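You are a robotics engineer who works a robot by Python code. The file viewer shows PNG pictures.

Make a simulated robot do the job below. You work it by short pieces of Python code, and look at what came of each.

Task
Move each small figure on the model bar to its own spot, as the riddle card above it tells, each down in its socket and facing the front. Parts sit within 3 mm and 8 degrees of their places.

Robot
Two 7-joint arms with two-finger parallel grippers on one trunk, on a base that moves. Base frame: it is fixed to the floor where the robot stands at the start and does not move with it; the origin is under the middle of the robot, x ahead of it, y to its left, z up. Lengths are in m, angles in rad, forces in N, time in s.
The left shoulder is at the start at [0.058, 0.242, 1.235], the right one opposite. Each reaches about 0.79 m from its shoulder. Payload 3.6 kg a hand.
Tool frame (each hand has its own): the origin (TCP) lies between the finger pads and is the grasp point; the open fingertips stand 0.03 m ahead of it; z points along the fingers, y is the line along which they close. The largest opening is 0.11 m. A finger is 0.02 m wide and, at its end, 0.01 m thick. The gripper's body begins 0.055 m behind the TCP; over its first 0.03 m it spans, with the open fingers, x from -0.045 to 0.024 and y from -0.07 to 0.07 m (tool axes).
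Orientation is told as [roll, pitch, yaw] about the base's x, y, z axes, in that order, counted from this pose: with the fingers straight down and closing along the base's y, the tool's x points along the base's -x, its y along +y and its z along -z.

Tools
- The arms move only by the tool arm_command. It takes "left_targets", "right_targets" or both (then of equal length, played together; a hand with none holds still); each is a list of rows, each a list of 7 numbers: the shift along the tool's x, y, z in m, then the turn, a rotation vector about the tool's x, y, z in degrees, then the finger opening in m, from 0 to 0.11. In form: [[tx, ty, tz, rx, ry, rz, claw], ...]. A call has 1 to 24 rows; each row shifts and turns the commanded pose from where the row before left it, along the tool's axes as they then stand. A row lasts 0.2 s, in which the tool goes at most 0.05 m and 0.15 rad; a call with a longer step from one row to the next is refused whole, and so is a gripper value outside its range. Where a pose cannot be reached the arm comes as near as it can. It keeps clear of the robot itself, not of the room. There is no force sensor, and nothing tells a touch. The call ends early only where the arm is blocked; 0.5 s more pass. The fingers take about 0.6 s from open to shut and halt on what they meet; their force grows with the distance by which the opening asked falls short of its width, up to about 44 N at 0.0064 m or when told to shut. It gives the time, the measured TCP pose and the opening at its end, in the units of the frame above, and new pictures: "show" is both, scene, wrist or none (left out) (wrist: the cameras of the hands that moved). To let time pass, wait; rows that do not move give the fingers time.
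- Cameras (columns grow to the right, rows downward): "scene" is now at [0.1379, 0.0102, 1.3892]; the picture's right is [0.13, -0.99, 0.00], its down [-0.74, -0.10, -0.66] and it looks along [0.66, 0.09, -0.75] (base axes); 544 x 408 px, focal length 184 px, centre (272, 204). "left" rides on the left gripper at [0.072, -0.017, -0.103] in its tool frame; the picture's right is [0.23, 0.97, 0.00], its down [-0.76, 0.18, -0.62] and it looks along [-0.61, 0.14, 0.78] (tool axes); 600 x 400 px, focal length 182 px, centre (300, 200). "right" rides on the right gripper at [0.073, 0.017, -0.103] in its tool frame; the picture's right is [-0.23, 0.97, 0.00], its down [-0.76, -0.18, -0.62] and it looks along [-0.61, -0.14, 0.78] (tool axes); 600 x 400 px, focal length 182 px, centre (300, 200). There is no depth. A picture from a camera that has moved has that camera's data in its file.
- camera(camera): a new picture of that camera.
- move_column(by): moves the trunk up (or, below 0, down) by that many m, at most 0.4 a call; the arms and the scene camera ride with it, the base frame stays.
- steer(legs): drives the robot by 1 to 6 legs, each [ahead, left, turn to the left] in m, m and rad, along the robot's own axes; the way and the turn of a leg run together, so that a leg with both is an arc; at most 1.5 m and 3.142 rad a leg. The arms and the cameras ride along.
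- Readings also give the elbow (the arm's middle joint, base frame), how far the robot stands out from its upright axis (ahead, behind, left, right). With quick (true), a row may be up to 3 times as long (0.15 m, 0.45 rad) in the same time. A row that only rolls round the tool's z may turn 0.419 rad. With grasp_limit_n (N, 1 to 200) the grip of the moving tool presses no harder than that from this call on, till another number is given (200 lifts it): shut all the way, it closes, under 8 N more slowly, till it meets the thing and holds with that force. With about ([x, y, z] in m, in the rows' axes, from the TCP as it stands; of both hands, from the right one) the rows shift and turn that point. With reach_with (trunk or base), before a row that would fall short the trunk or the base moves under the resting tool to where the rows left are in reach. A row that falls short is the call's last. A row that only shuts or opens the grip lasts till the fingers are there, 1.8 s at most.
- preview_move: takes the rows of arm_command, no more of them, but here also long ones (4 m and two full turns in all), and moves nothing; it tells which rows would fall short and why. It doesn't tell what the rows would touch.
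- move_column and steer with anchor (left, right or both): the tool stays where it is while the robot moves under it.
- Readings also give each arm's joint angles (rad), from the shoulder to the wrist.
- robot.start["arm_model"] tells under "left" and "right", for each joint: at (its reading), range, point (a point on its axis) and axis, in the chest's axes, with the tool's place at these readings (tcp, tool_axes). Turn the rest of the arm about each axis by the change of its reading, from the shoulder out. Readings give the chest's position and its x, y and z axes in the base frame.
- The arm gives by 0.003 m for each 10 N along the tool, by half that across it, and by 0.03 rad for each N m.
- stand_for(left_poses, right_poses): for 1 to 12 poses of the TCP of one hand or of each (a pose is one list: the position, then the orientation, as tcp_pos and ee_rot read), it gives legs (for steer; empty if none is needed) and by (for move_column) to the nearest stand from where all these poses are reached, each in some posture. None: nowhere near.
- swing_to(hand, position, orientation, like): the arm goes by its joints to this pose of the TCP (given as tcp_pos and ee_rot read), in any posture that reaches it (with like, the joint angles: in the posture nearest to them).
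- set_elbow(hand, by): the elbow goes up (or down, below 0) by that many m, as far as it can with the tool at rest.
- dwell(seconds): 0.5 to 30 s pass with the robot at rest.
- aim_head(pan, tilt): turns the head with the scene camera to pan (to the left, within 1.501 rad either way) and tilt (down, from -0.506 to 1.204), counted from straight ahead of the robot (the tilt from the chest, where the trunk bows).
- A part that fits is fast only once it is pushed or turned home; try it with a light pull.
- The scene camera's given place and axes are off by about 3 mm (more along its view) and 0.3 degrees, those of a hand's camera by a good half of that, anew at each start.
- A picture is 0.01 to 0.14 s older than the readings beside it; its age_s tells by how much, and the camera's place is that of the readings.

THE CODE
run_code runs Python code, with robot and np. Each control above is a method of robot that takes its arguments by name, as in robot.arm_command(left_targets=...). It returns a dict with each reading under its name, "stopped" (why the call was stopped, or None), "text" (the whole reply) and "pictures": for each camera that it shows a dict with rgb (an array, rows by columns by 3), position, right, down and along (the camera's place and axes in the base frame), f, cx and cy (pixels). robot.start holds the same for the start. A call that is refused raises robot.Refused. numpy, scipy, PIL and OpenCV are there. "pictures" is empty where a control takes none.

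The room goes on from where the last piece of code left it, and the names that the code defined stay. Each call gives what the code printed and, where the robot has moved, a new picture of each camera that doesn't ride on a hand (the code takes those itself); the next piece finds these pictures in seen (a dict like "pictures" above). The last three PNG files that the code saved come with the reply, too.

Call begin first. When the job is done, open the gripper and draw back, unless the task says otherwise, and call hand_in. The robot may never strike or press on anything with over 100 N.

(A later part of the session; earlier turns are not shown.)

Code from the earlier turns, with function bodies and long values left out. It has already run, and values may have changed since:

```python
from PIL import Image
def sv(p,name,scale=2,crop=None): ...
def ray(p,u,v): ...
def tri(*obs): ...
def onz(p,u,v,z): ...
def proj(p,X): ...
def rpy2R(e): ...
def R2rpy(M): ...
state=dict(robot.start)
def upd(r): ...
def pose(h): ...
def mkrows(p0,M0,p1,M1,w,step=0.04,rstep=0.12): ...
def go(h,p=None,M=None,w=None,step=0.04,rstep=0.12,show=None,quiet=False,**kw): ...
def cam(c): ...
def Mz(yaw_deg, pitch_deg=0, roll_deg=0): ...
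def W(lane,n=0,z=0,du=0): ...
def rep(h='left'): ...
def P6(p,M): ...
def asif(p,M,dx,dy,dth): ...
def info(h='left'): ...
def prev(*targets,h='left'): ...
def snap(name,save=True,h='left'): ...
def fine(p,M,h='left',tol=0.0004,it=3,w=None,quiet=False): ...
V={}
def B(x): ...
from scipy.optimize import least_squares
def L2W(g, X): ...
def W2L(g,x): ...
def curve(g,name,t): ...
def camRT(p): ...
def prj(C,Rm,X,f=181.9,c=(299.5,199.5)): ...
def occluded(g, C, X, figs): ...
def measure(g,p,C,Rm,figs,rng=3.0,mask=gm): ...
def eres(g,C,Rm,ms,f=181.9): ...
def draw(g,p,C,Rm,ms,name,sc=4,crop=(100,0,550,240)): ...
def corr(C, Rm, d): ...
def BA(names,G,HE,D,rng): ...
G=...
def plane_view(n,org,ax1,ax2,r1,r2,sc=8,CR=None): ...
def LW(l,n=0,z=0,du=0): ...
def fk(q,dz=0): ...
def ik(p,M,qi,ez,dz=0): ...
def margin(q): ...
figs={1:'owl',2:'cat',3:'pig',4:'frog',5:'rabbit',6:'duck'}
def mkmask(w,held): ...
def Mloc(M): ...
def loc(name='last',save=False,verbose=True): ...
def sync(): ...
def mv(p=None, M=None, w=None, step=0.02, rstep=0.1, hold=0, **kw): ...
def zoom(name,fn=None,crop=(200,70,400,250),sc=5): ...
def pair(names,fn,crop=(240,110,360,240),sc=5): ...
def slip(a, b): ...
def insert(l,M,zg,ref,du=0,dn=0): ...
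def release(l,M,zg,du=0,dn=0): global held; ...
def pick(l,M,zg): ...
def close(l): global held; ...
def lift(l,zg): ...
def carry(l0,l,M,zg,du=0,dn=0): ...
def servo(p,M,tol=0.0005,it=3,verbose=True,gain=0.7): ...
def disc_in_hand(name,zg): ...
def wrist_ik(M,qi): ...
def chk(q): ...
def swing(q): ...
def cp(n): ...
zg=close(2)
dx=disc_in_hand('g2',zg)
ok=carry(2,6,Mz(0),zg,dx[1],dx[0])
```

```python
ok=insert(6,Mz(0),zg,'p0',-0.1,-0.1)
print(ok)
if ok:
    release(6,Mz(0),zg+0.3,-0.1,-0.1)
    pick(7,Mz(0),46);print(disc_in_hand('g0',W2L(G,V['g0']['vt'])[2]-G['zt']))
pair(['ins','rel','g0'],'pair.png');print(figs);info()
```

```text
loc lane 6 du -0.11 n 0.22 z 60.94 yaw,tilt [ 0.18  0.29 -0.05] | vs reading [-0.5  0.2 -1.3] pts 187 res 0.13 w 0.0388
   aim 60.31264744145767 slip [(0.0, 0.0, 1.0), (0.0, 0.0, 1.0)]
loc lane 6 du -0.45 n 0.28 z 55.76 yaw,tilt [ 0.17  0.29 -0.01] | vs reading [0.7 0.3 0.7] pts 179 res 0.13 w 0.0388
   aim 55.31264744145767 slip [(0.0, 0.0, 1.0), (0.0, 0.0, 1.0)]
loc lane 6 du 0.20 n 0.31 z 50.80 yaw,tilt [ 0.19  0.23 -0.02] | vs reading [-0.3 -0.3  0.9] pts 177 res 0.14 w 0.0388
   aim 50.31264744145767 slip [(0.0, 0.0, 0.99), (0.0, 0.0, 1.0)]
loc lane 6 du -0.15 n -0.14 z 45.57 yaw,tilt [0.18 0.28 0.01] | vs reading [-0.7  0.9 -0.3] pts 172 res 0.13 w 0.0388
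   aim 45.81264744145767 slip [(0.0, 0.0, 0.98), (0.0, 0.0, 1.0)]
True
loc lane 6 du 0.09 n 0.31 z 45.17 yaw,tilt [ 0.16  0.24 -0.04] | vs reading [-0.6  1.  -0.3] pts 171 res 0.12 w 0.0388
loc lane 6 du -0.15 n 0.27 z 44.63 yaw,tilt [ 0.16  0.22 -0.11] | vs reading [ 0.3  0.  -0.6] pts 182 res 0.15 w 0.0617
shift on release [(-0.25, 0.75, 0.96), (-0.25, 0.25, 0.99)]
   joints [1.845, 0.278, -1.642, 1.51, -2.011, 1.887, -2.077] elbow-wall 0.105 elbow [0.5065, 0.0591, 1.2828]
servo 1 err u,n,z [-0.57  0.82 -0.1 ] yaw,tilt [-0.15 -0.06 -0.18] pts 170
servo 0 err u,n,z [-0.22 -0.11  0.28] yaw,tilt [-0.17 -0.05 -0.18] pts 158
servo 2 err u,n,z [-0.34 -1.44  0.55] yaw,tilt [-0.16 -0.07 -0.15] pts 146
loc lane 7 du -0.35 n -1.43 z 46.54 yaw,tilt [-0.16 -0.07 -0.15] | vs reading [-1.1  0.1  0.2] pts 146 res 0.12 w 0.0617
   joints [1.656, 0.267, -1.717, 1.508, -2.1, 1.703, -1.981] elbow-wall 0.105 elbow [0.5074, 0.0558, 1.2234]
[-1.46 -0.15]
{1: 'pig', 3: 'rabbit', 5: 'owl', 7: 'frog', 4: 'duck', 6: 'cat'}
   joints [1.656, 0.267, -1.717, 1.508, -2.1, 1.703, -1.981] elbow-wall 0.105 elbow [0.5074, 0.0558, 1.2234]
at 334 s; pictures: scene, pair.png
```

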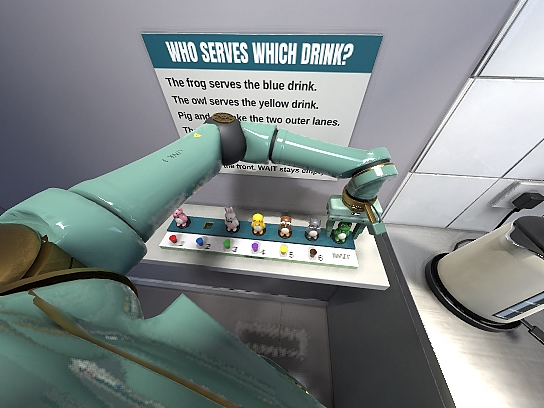

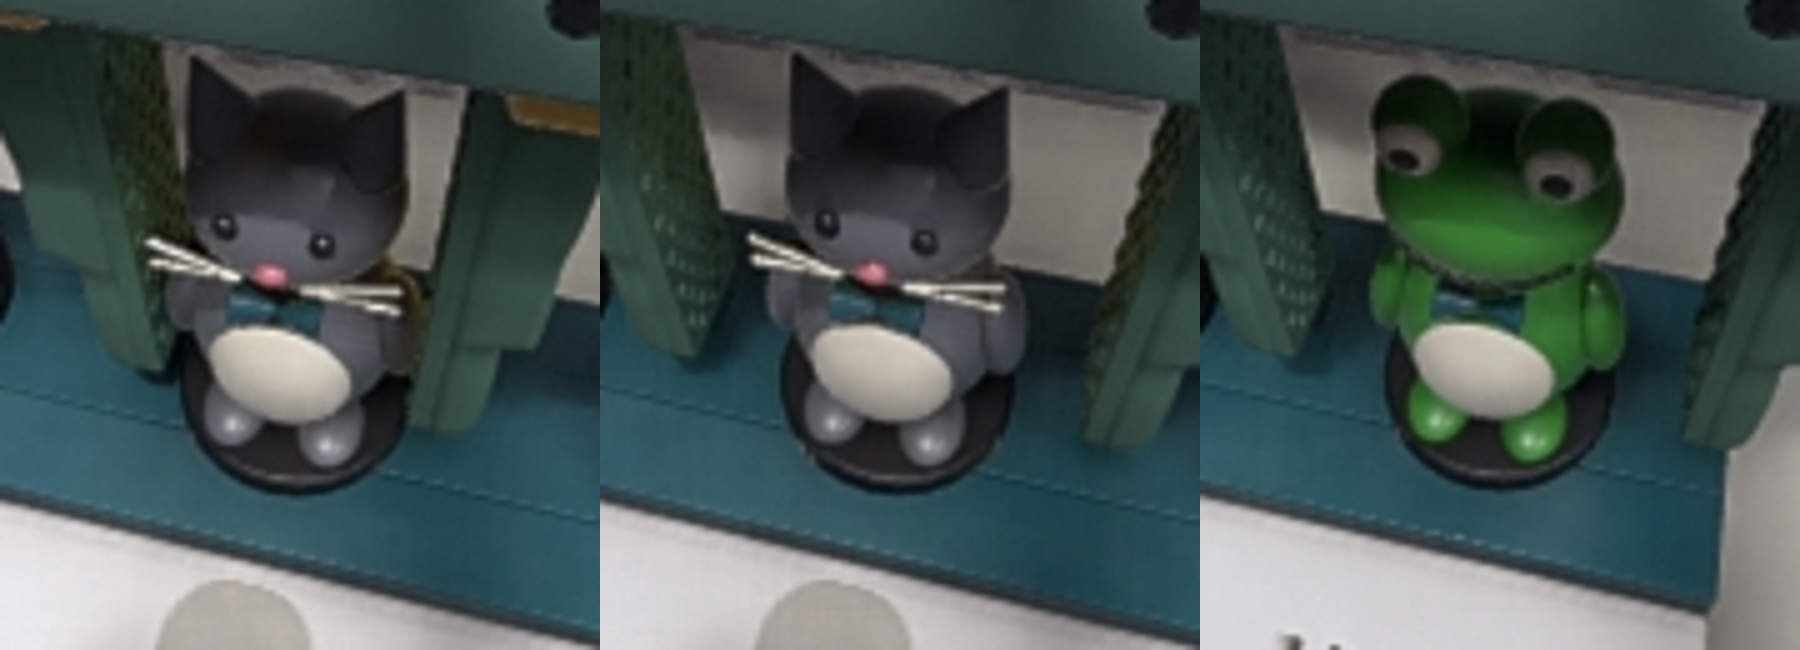

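```python
servo(LW(7,0,46),Mz(0),it=2);loc('g0')
zg=close(7);dx=disc_in_hand('g2',zg);print('disc',dx,zg)
assert 0.036<state['left_width']<0.042
lift(7,zg)
print(prev((LW(7,0,175),Mz(0)),(LW(2,0,175),Mz(0)),(LW(2,0,45),Mz(0))))
ok=carry(7,2,Mz(0),zg,dx[1],dx[0]);print(ok)
pair(['g0','g2','p0'],'pair.png')
```

```text
servo 2 err u,n,z [-0.06 -0.32 -0.46] yaw,tilt [ 0.34 -0.18  0.25] pts 146
loc lane 7 du -0.05 n -0.33 z 45.54 yaw,tilt [ 0.34 -0.18  0.25] | vs reading [ 0.3 -1.5  0.3] pts 146 res 0.11 w 0.0617
loc lane 7 du 0.00 n 0.09 z 45.98 yaw,tilt [0.34 0.12 0.19] | vs reading [-0.7  0.8  0.1] pts 134 res 0.13 w 0.0389
shift on grip [(0.0, -1.25, 0.94), (0.25, -1.25, 0.99)]
disc [0.62 0.13] 45.97850893481245
loc lane 7 du -0.13 n 0.13 z 75.97 yaw,tilt [0.4 0.1 0.2] | vs reading [ 0.3  1.  -0.3] pts 152 res 0.09 w 0.0389
slip [(0.0, 0.0, 0.99), (0.0, 0.0, 0.99)]
every row is in reach
   joints [2.056, 1.559, -1.693, 2.269, -2.178, 2.199, -2.745] elbow-wall 0.248 elbow [0.3224, 0.384, 1.2469]
servo 1 err u,n,z [-0.08 -0.21 -0.2 ] yaw,tilt [-0.09  0.03  0.23] pts 180
servo 3 err u,n,z [ 0.67 -0.49 -0.26] yaw,tilt [ 0.27  0.04 -0.1 ] pts 168
loc lane 2 du 0.80 n 0.13 z 67.72 yaw,tilt [ 0.27  0.04 -0.1 ] | vs reading [ 1.1 -0.4 -0.1] pts 168 res 0.14 w 0.0389
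   joints [1.808, 1.573, -1.843, 2.278, -2.206, 1.765, -2.536] elbow-wall 0.245 elbow [0.3249, 0.3875, 1.2334]
slip [(0.0, 0.0, 0.89), (-0.25, 0.0, 0.97)]
True
at 351 s; pictures: scene, pair.png
```

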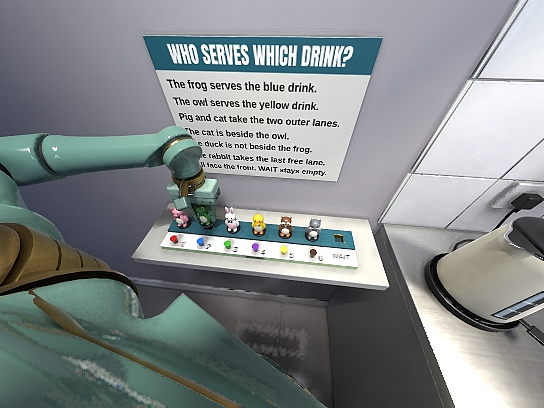

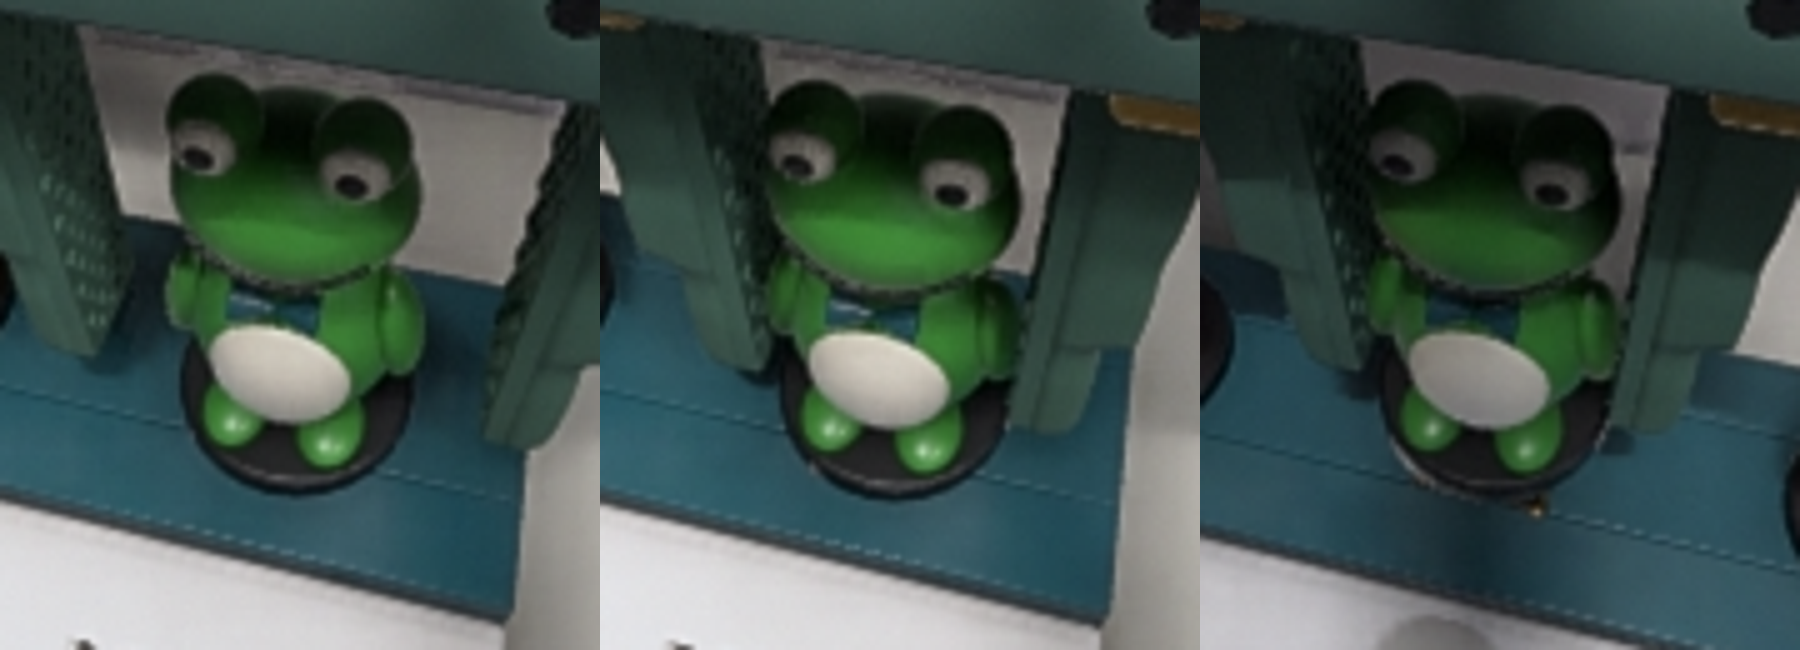

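```python
ok=insert(2,Mz(0),zg,'p0',-0.1,0.6)
print(ok)
if ok:
    release(2,Mz(0),zg+0.3,-0.1,0.6)
    pair(['p0','ins','rel'],'pair.png');print(figs)
    mv(LW(2,-10,160),w=0.11)
    for l in (2,3,4,5,6):
        mv(LW(l,-10,160),step=0.02);upd(robot.dwell(seconds=0.5));loc('z%d'%l)
    sv(V['z4'],'z4.png',2)
    ims=[plane_view('z%d'%max(l,2),[(l-1)*G['pitch'],0,G['zt']],[1,0,0],[0,1,0],(-30,30),(-30,70),5,CR=V['z%d'%max(l,2)]['CR']) for l in range(1,7)]
    Image.fromarray(np.hstack(ims)).save('final_top.png')
```

```text
loc lane 2 du 0.35 n 0.17 z 60.75 yaw,tilt [ 0.22  0.07 -0.16] | vs reading [-0.1 -0.2 -0.2] pts 162 res 0.16 w 0.0389
   aim 60.97850893481245 slip [(0.0, 0.0, 0.99), (0.0, 0.0, 1.0)]
loc lane 2 du -0.25 n 0.18 z 56.31 yaw,tilt [0.26 0.1  0.08] | vs reading [0.9 0.4 0.1] pts 161 res 0.17 w 0.0389
   aim 55.97850893481245 slip [(0.0, 0.0, 0.99), (0.0, 0.0, 0.99)]
loc lane 2 du 0.08 n -0.05 z 50.44 yaw,tilt [0.26 0.07 0.09] | vs reading [ 0.5 -0.9 -0.4] pts 159 res 0.16 w 0.0389
   aim 50.97850893481245 slip [(0.0, -0.25, 0.98), (0.0, 0.0, 0.98)]
loc lane 2 du -0.08 n -0.05 z 46.68 yaw,tilt [0.26 0.07 0.03] | vs reading [1.6 0.3 0. ] pts 155 res 0.19 w 0.0389
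   aim 46.47850893481245 slip [(0.0, -0.25, 0.97), (0.0, 0.0, 0.98)]
True
loc lane 2 du 0.13 n -0.05 z 45.82 yaw,tilt [0.24 0.04 0.06] | vs reading [ 0.6 -0.6 -0.7] pts 155 res 0.19 w 0.0389
loc lane 2 du 0.34 n -0.17 z 44.50 yaw,tilt [ 0.23  0.03 -0.05] | vs reading [ 0.7 -0.2 -1.8] pts 163 res 0.18 w 0.0621
shift on release [(0.5, 1.75, 0.94), (0.25, 1.25, 0.99)]
{1: 'pig', 3: 'rabbit', 5: 'owl', 4: 'duck', 6: 'cat', 2: 'frog'}
loc lane 2 du -0.26 n -10.45 z 158.42 yaw,tilt [ 0.17  0.05 -0.04] | vs reading [ 1.  -0.9  0.1] pts 230 res 0.09 w 0.1101
loc lane 3 du 1.54 n -11.00 z 159.89 yaw,tilt [0.17 0.07 0.01] | vs reading [ 0.1  0.5 -0.9] pts 264 res 0.10 w 0.1101
loc lane 4 du -0.85 n -9.09 z 159.88 yaw,tilt [0.16 0.09 0.02] | vs reading [-0.2 -0.4 -0.6] pts 294 res 0.09 w 0.1101
loc lane 5 du 0.32 n -9.72 z 159.18 yaw,tilt [0.16 0.11 0.04] | vs reading [ 1.2 -0.9  0.1] pts 266 res 0.08 w 0.1101
loc lane 6 du 0.94 n -10.05 z 160.95 yaw,tilt [0.17 0.11 0.08] | vs reading [ 0.4 -0.2 -0. ] pts 230 res 0.09 w 0.1101
at 367 s; pictures: scene, pair.png, z4.png, final_top.png
```

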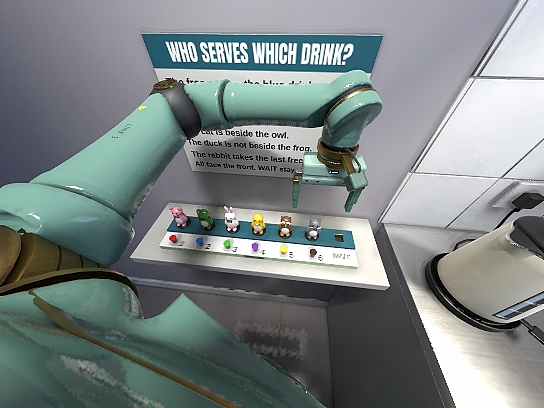

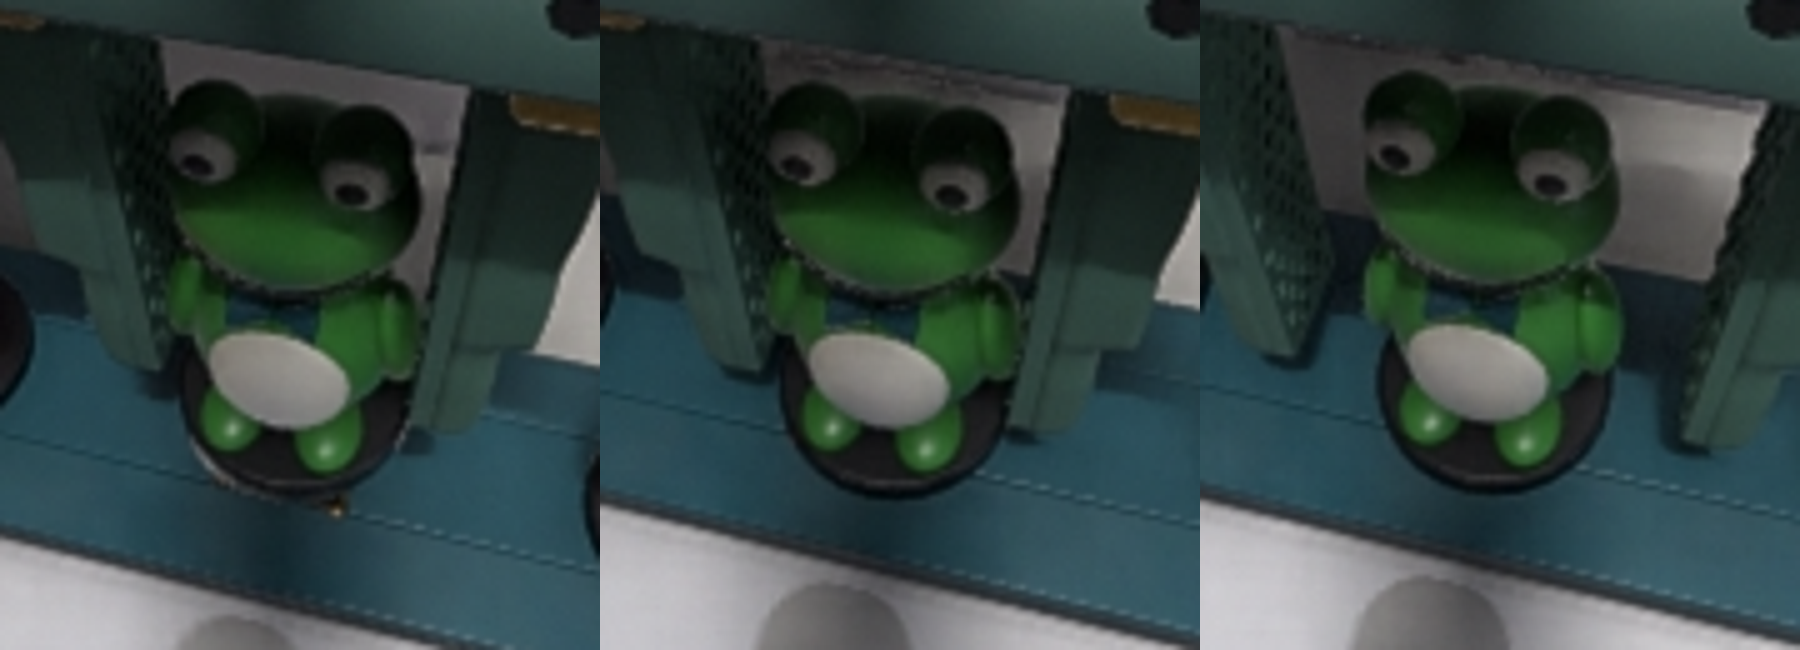

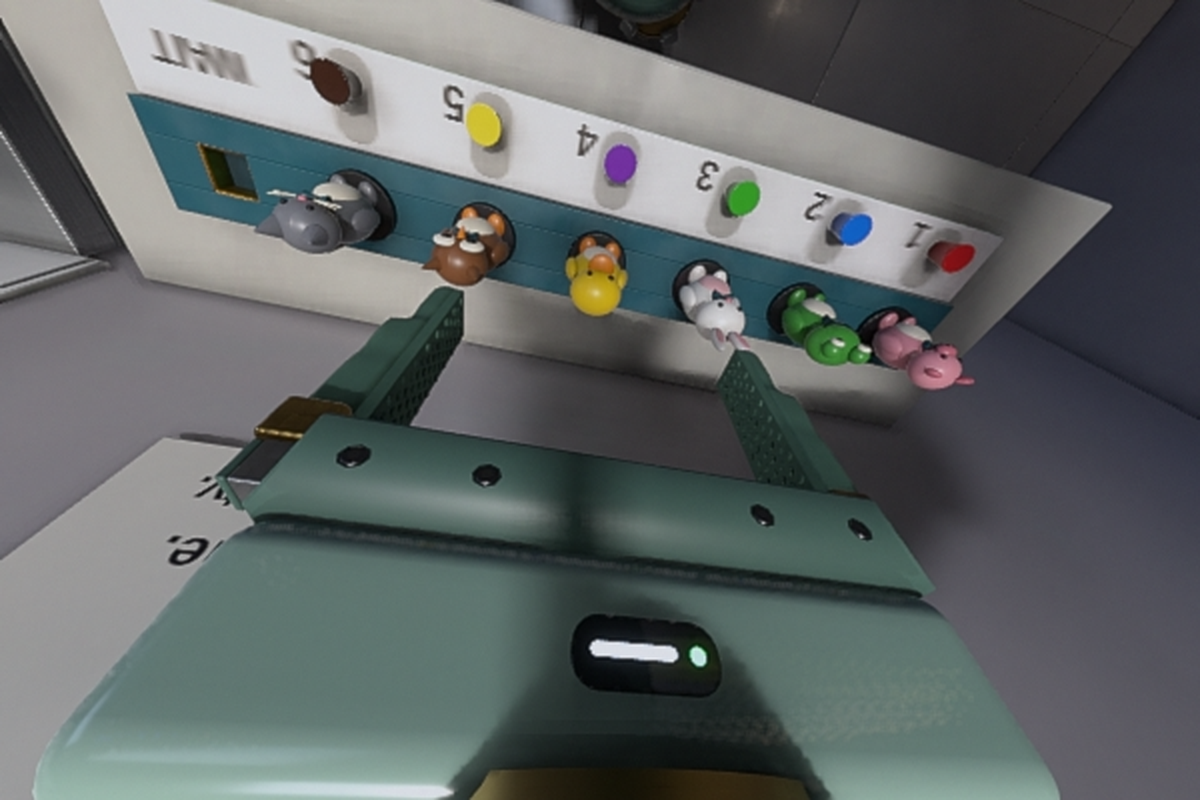

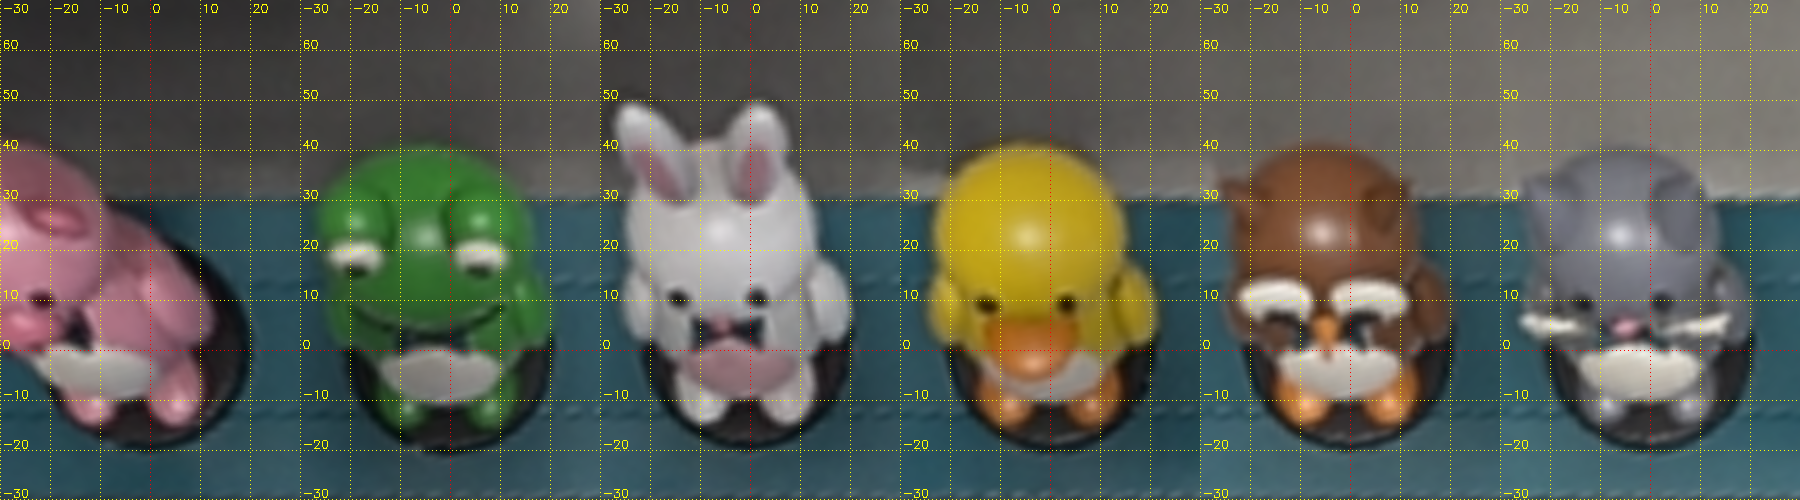

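```python
for l in range(1,7):
    obs=[(V[n]['CR'],m) for n in ('z2','z3','z4','z5','z6') for m in V[n]['ms'] if m[0][0]=='disc' and m[0][1]==l]
    def f(x): return np.concatenate([((prj(*CR,L2W(G,curve(G,m[0],m[1])+x))[0]-m[2])*m[3]).sum(1) for CR,m in obs])
    print(l,figs[l],'offset u,n,z mm',least_squares(f,np.zeros(3),loss='cauchy',f_scale=0.3).x.round(1),len(obs))
print(prev((LW(5,-50,230),Mz(0)),(LW(1,-90,250),Mz(25))))
mv(LW(5,-50,230),step=0.025);mv(LW(1,-90,250),Mz(25),step=0.025);info()
r=upd(robot.aim_head(pan=0.43,tilt=0.8));S2=r['pictures']['scene'];sv(S2,'fin.png',4,(130,20,420,300));print(state['left_width'],state['right_width'])
```

```text
1 pig offset u,n,z mm [-0.2  0.2  0.3] 3
2 frog offset u,n,z mm [ 0.  -0.6  0.3] 4
3 rabbit offset u,n,z mm [-0.4  0.5  0.1] 5
4 duck offset u,n,z mm [ 0.3 -0.  -0.1] 5
5 owl offset u,n,z mm [-0.2  0.4 -0. ] 5
6 cat offset u,n,z mm [-0.1 -0.   0.3] 4
every row is in reach
   joints [1.902, 1.861, -1.131, 2.393, -2.37, 2.84, -2.901] elbow-wall 0.334 elbow [0.2321, 0.4138, 1.2408]
0.1101 0.1099
at 372 s; pictures: scene, fin.png
```

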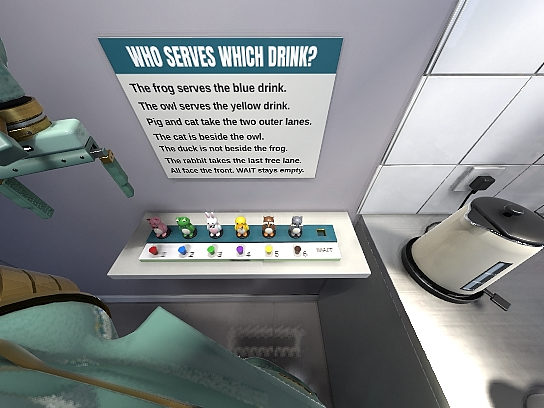

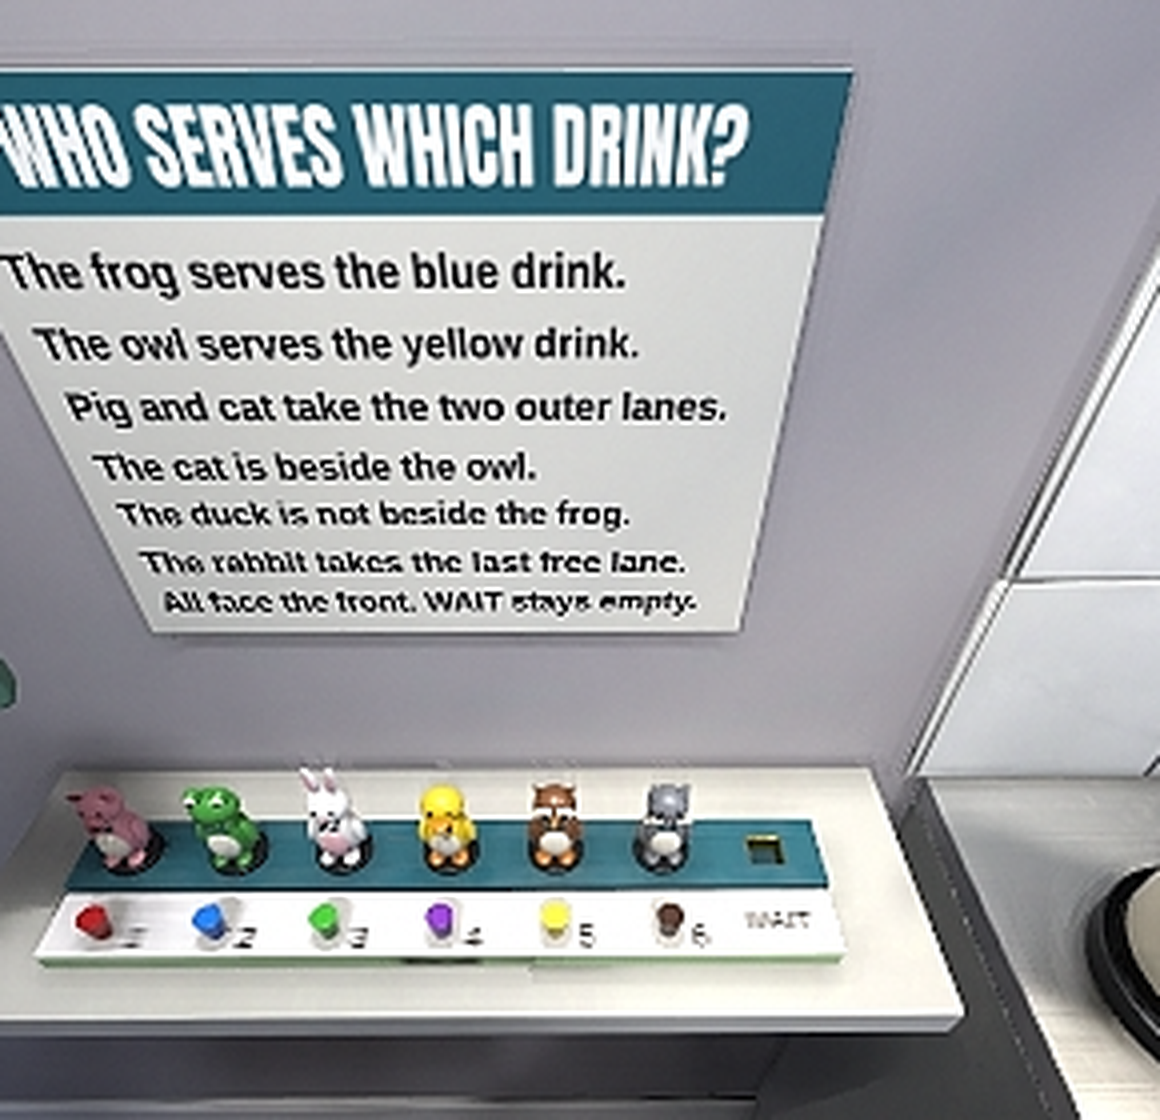

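Request:
hand_in()

```text
Handed in.
```

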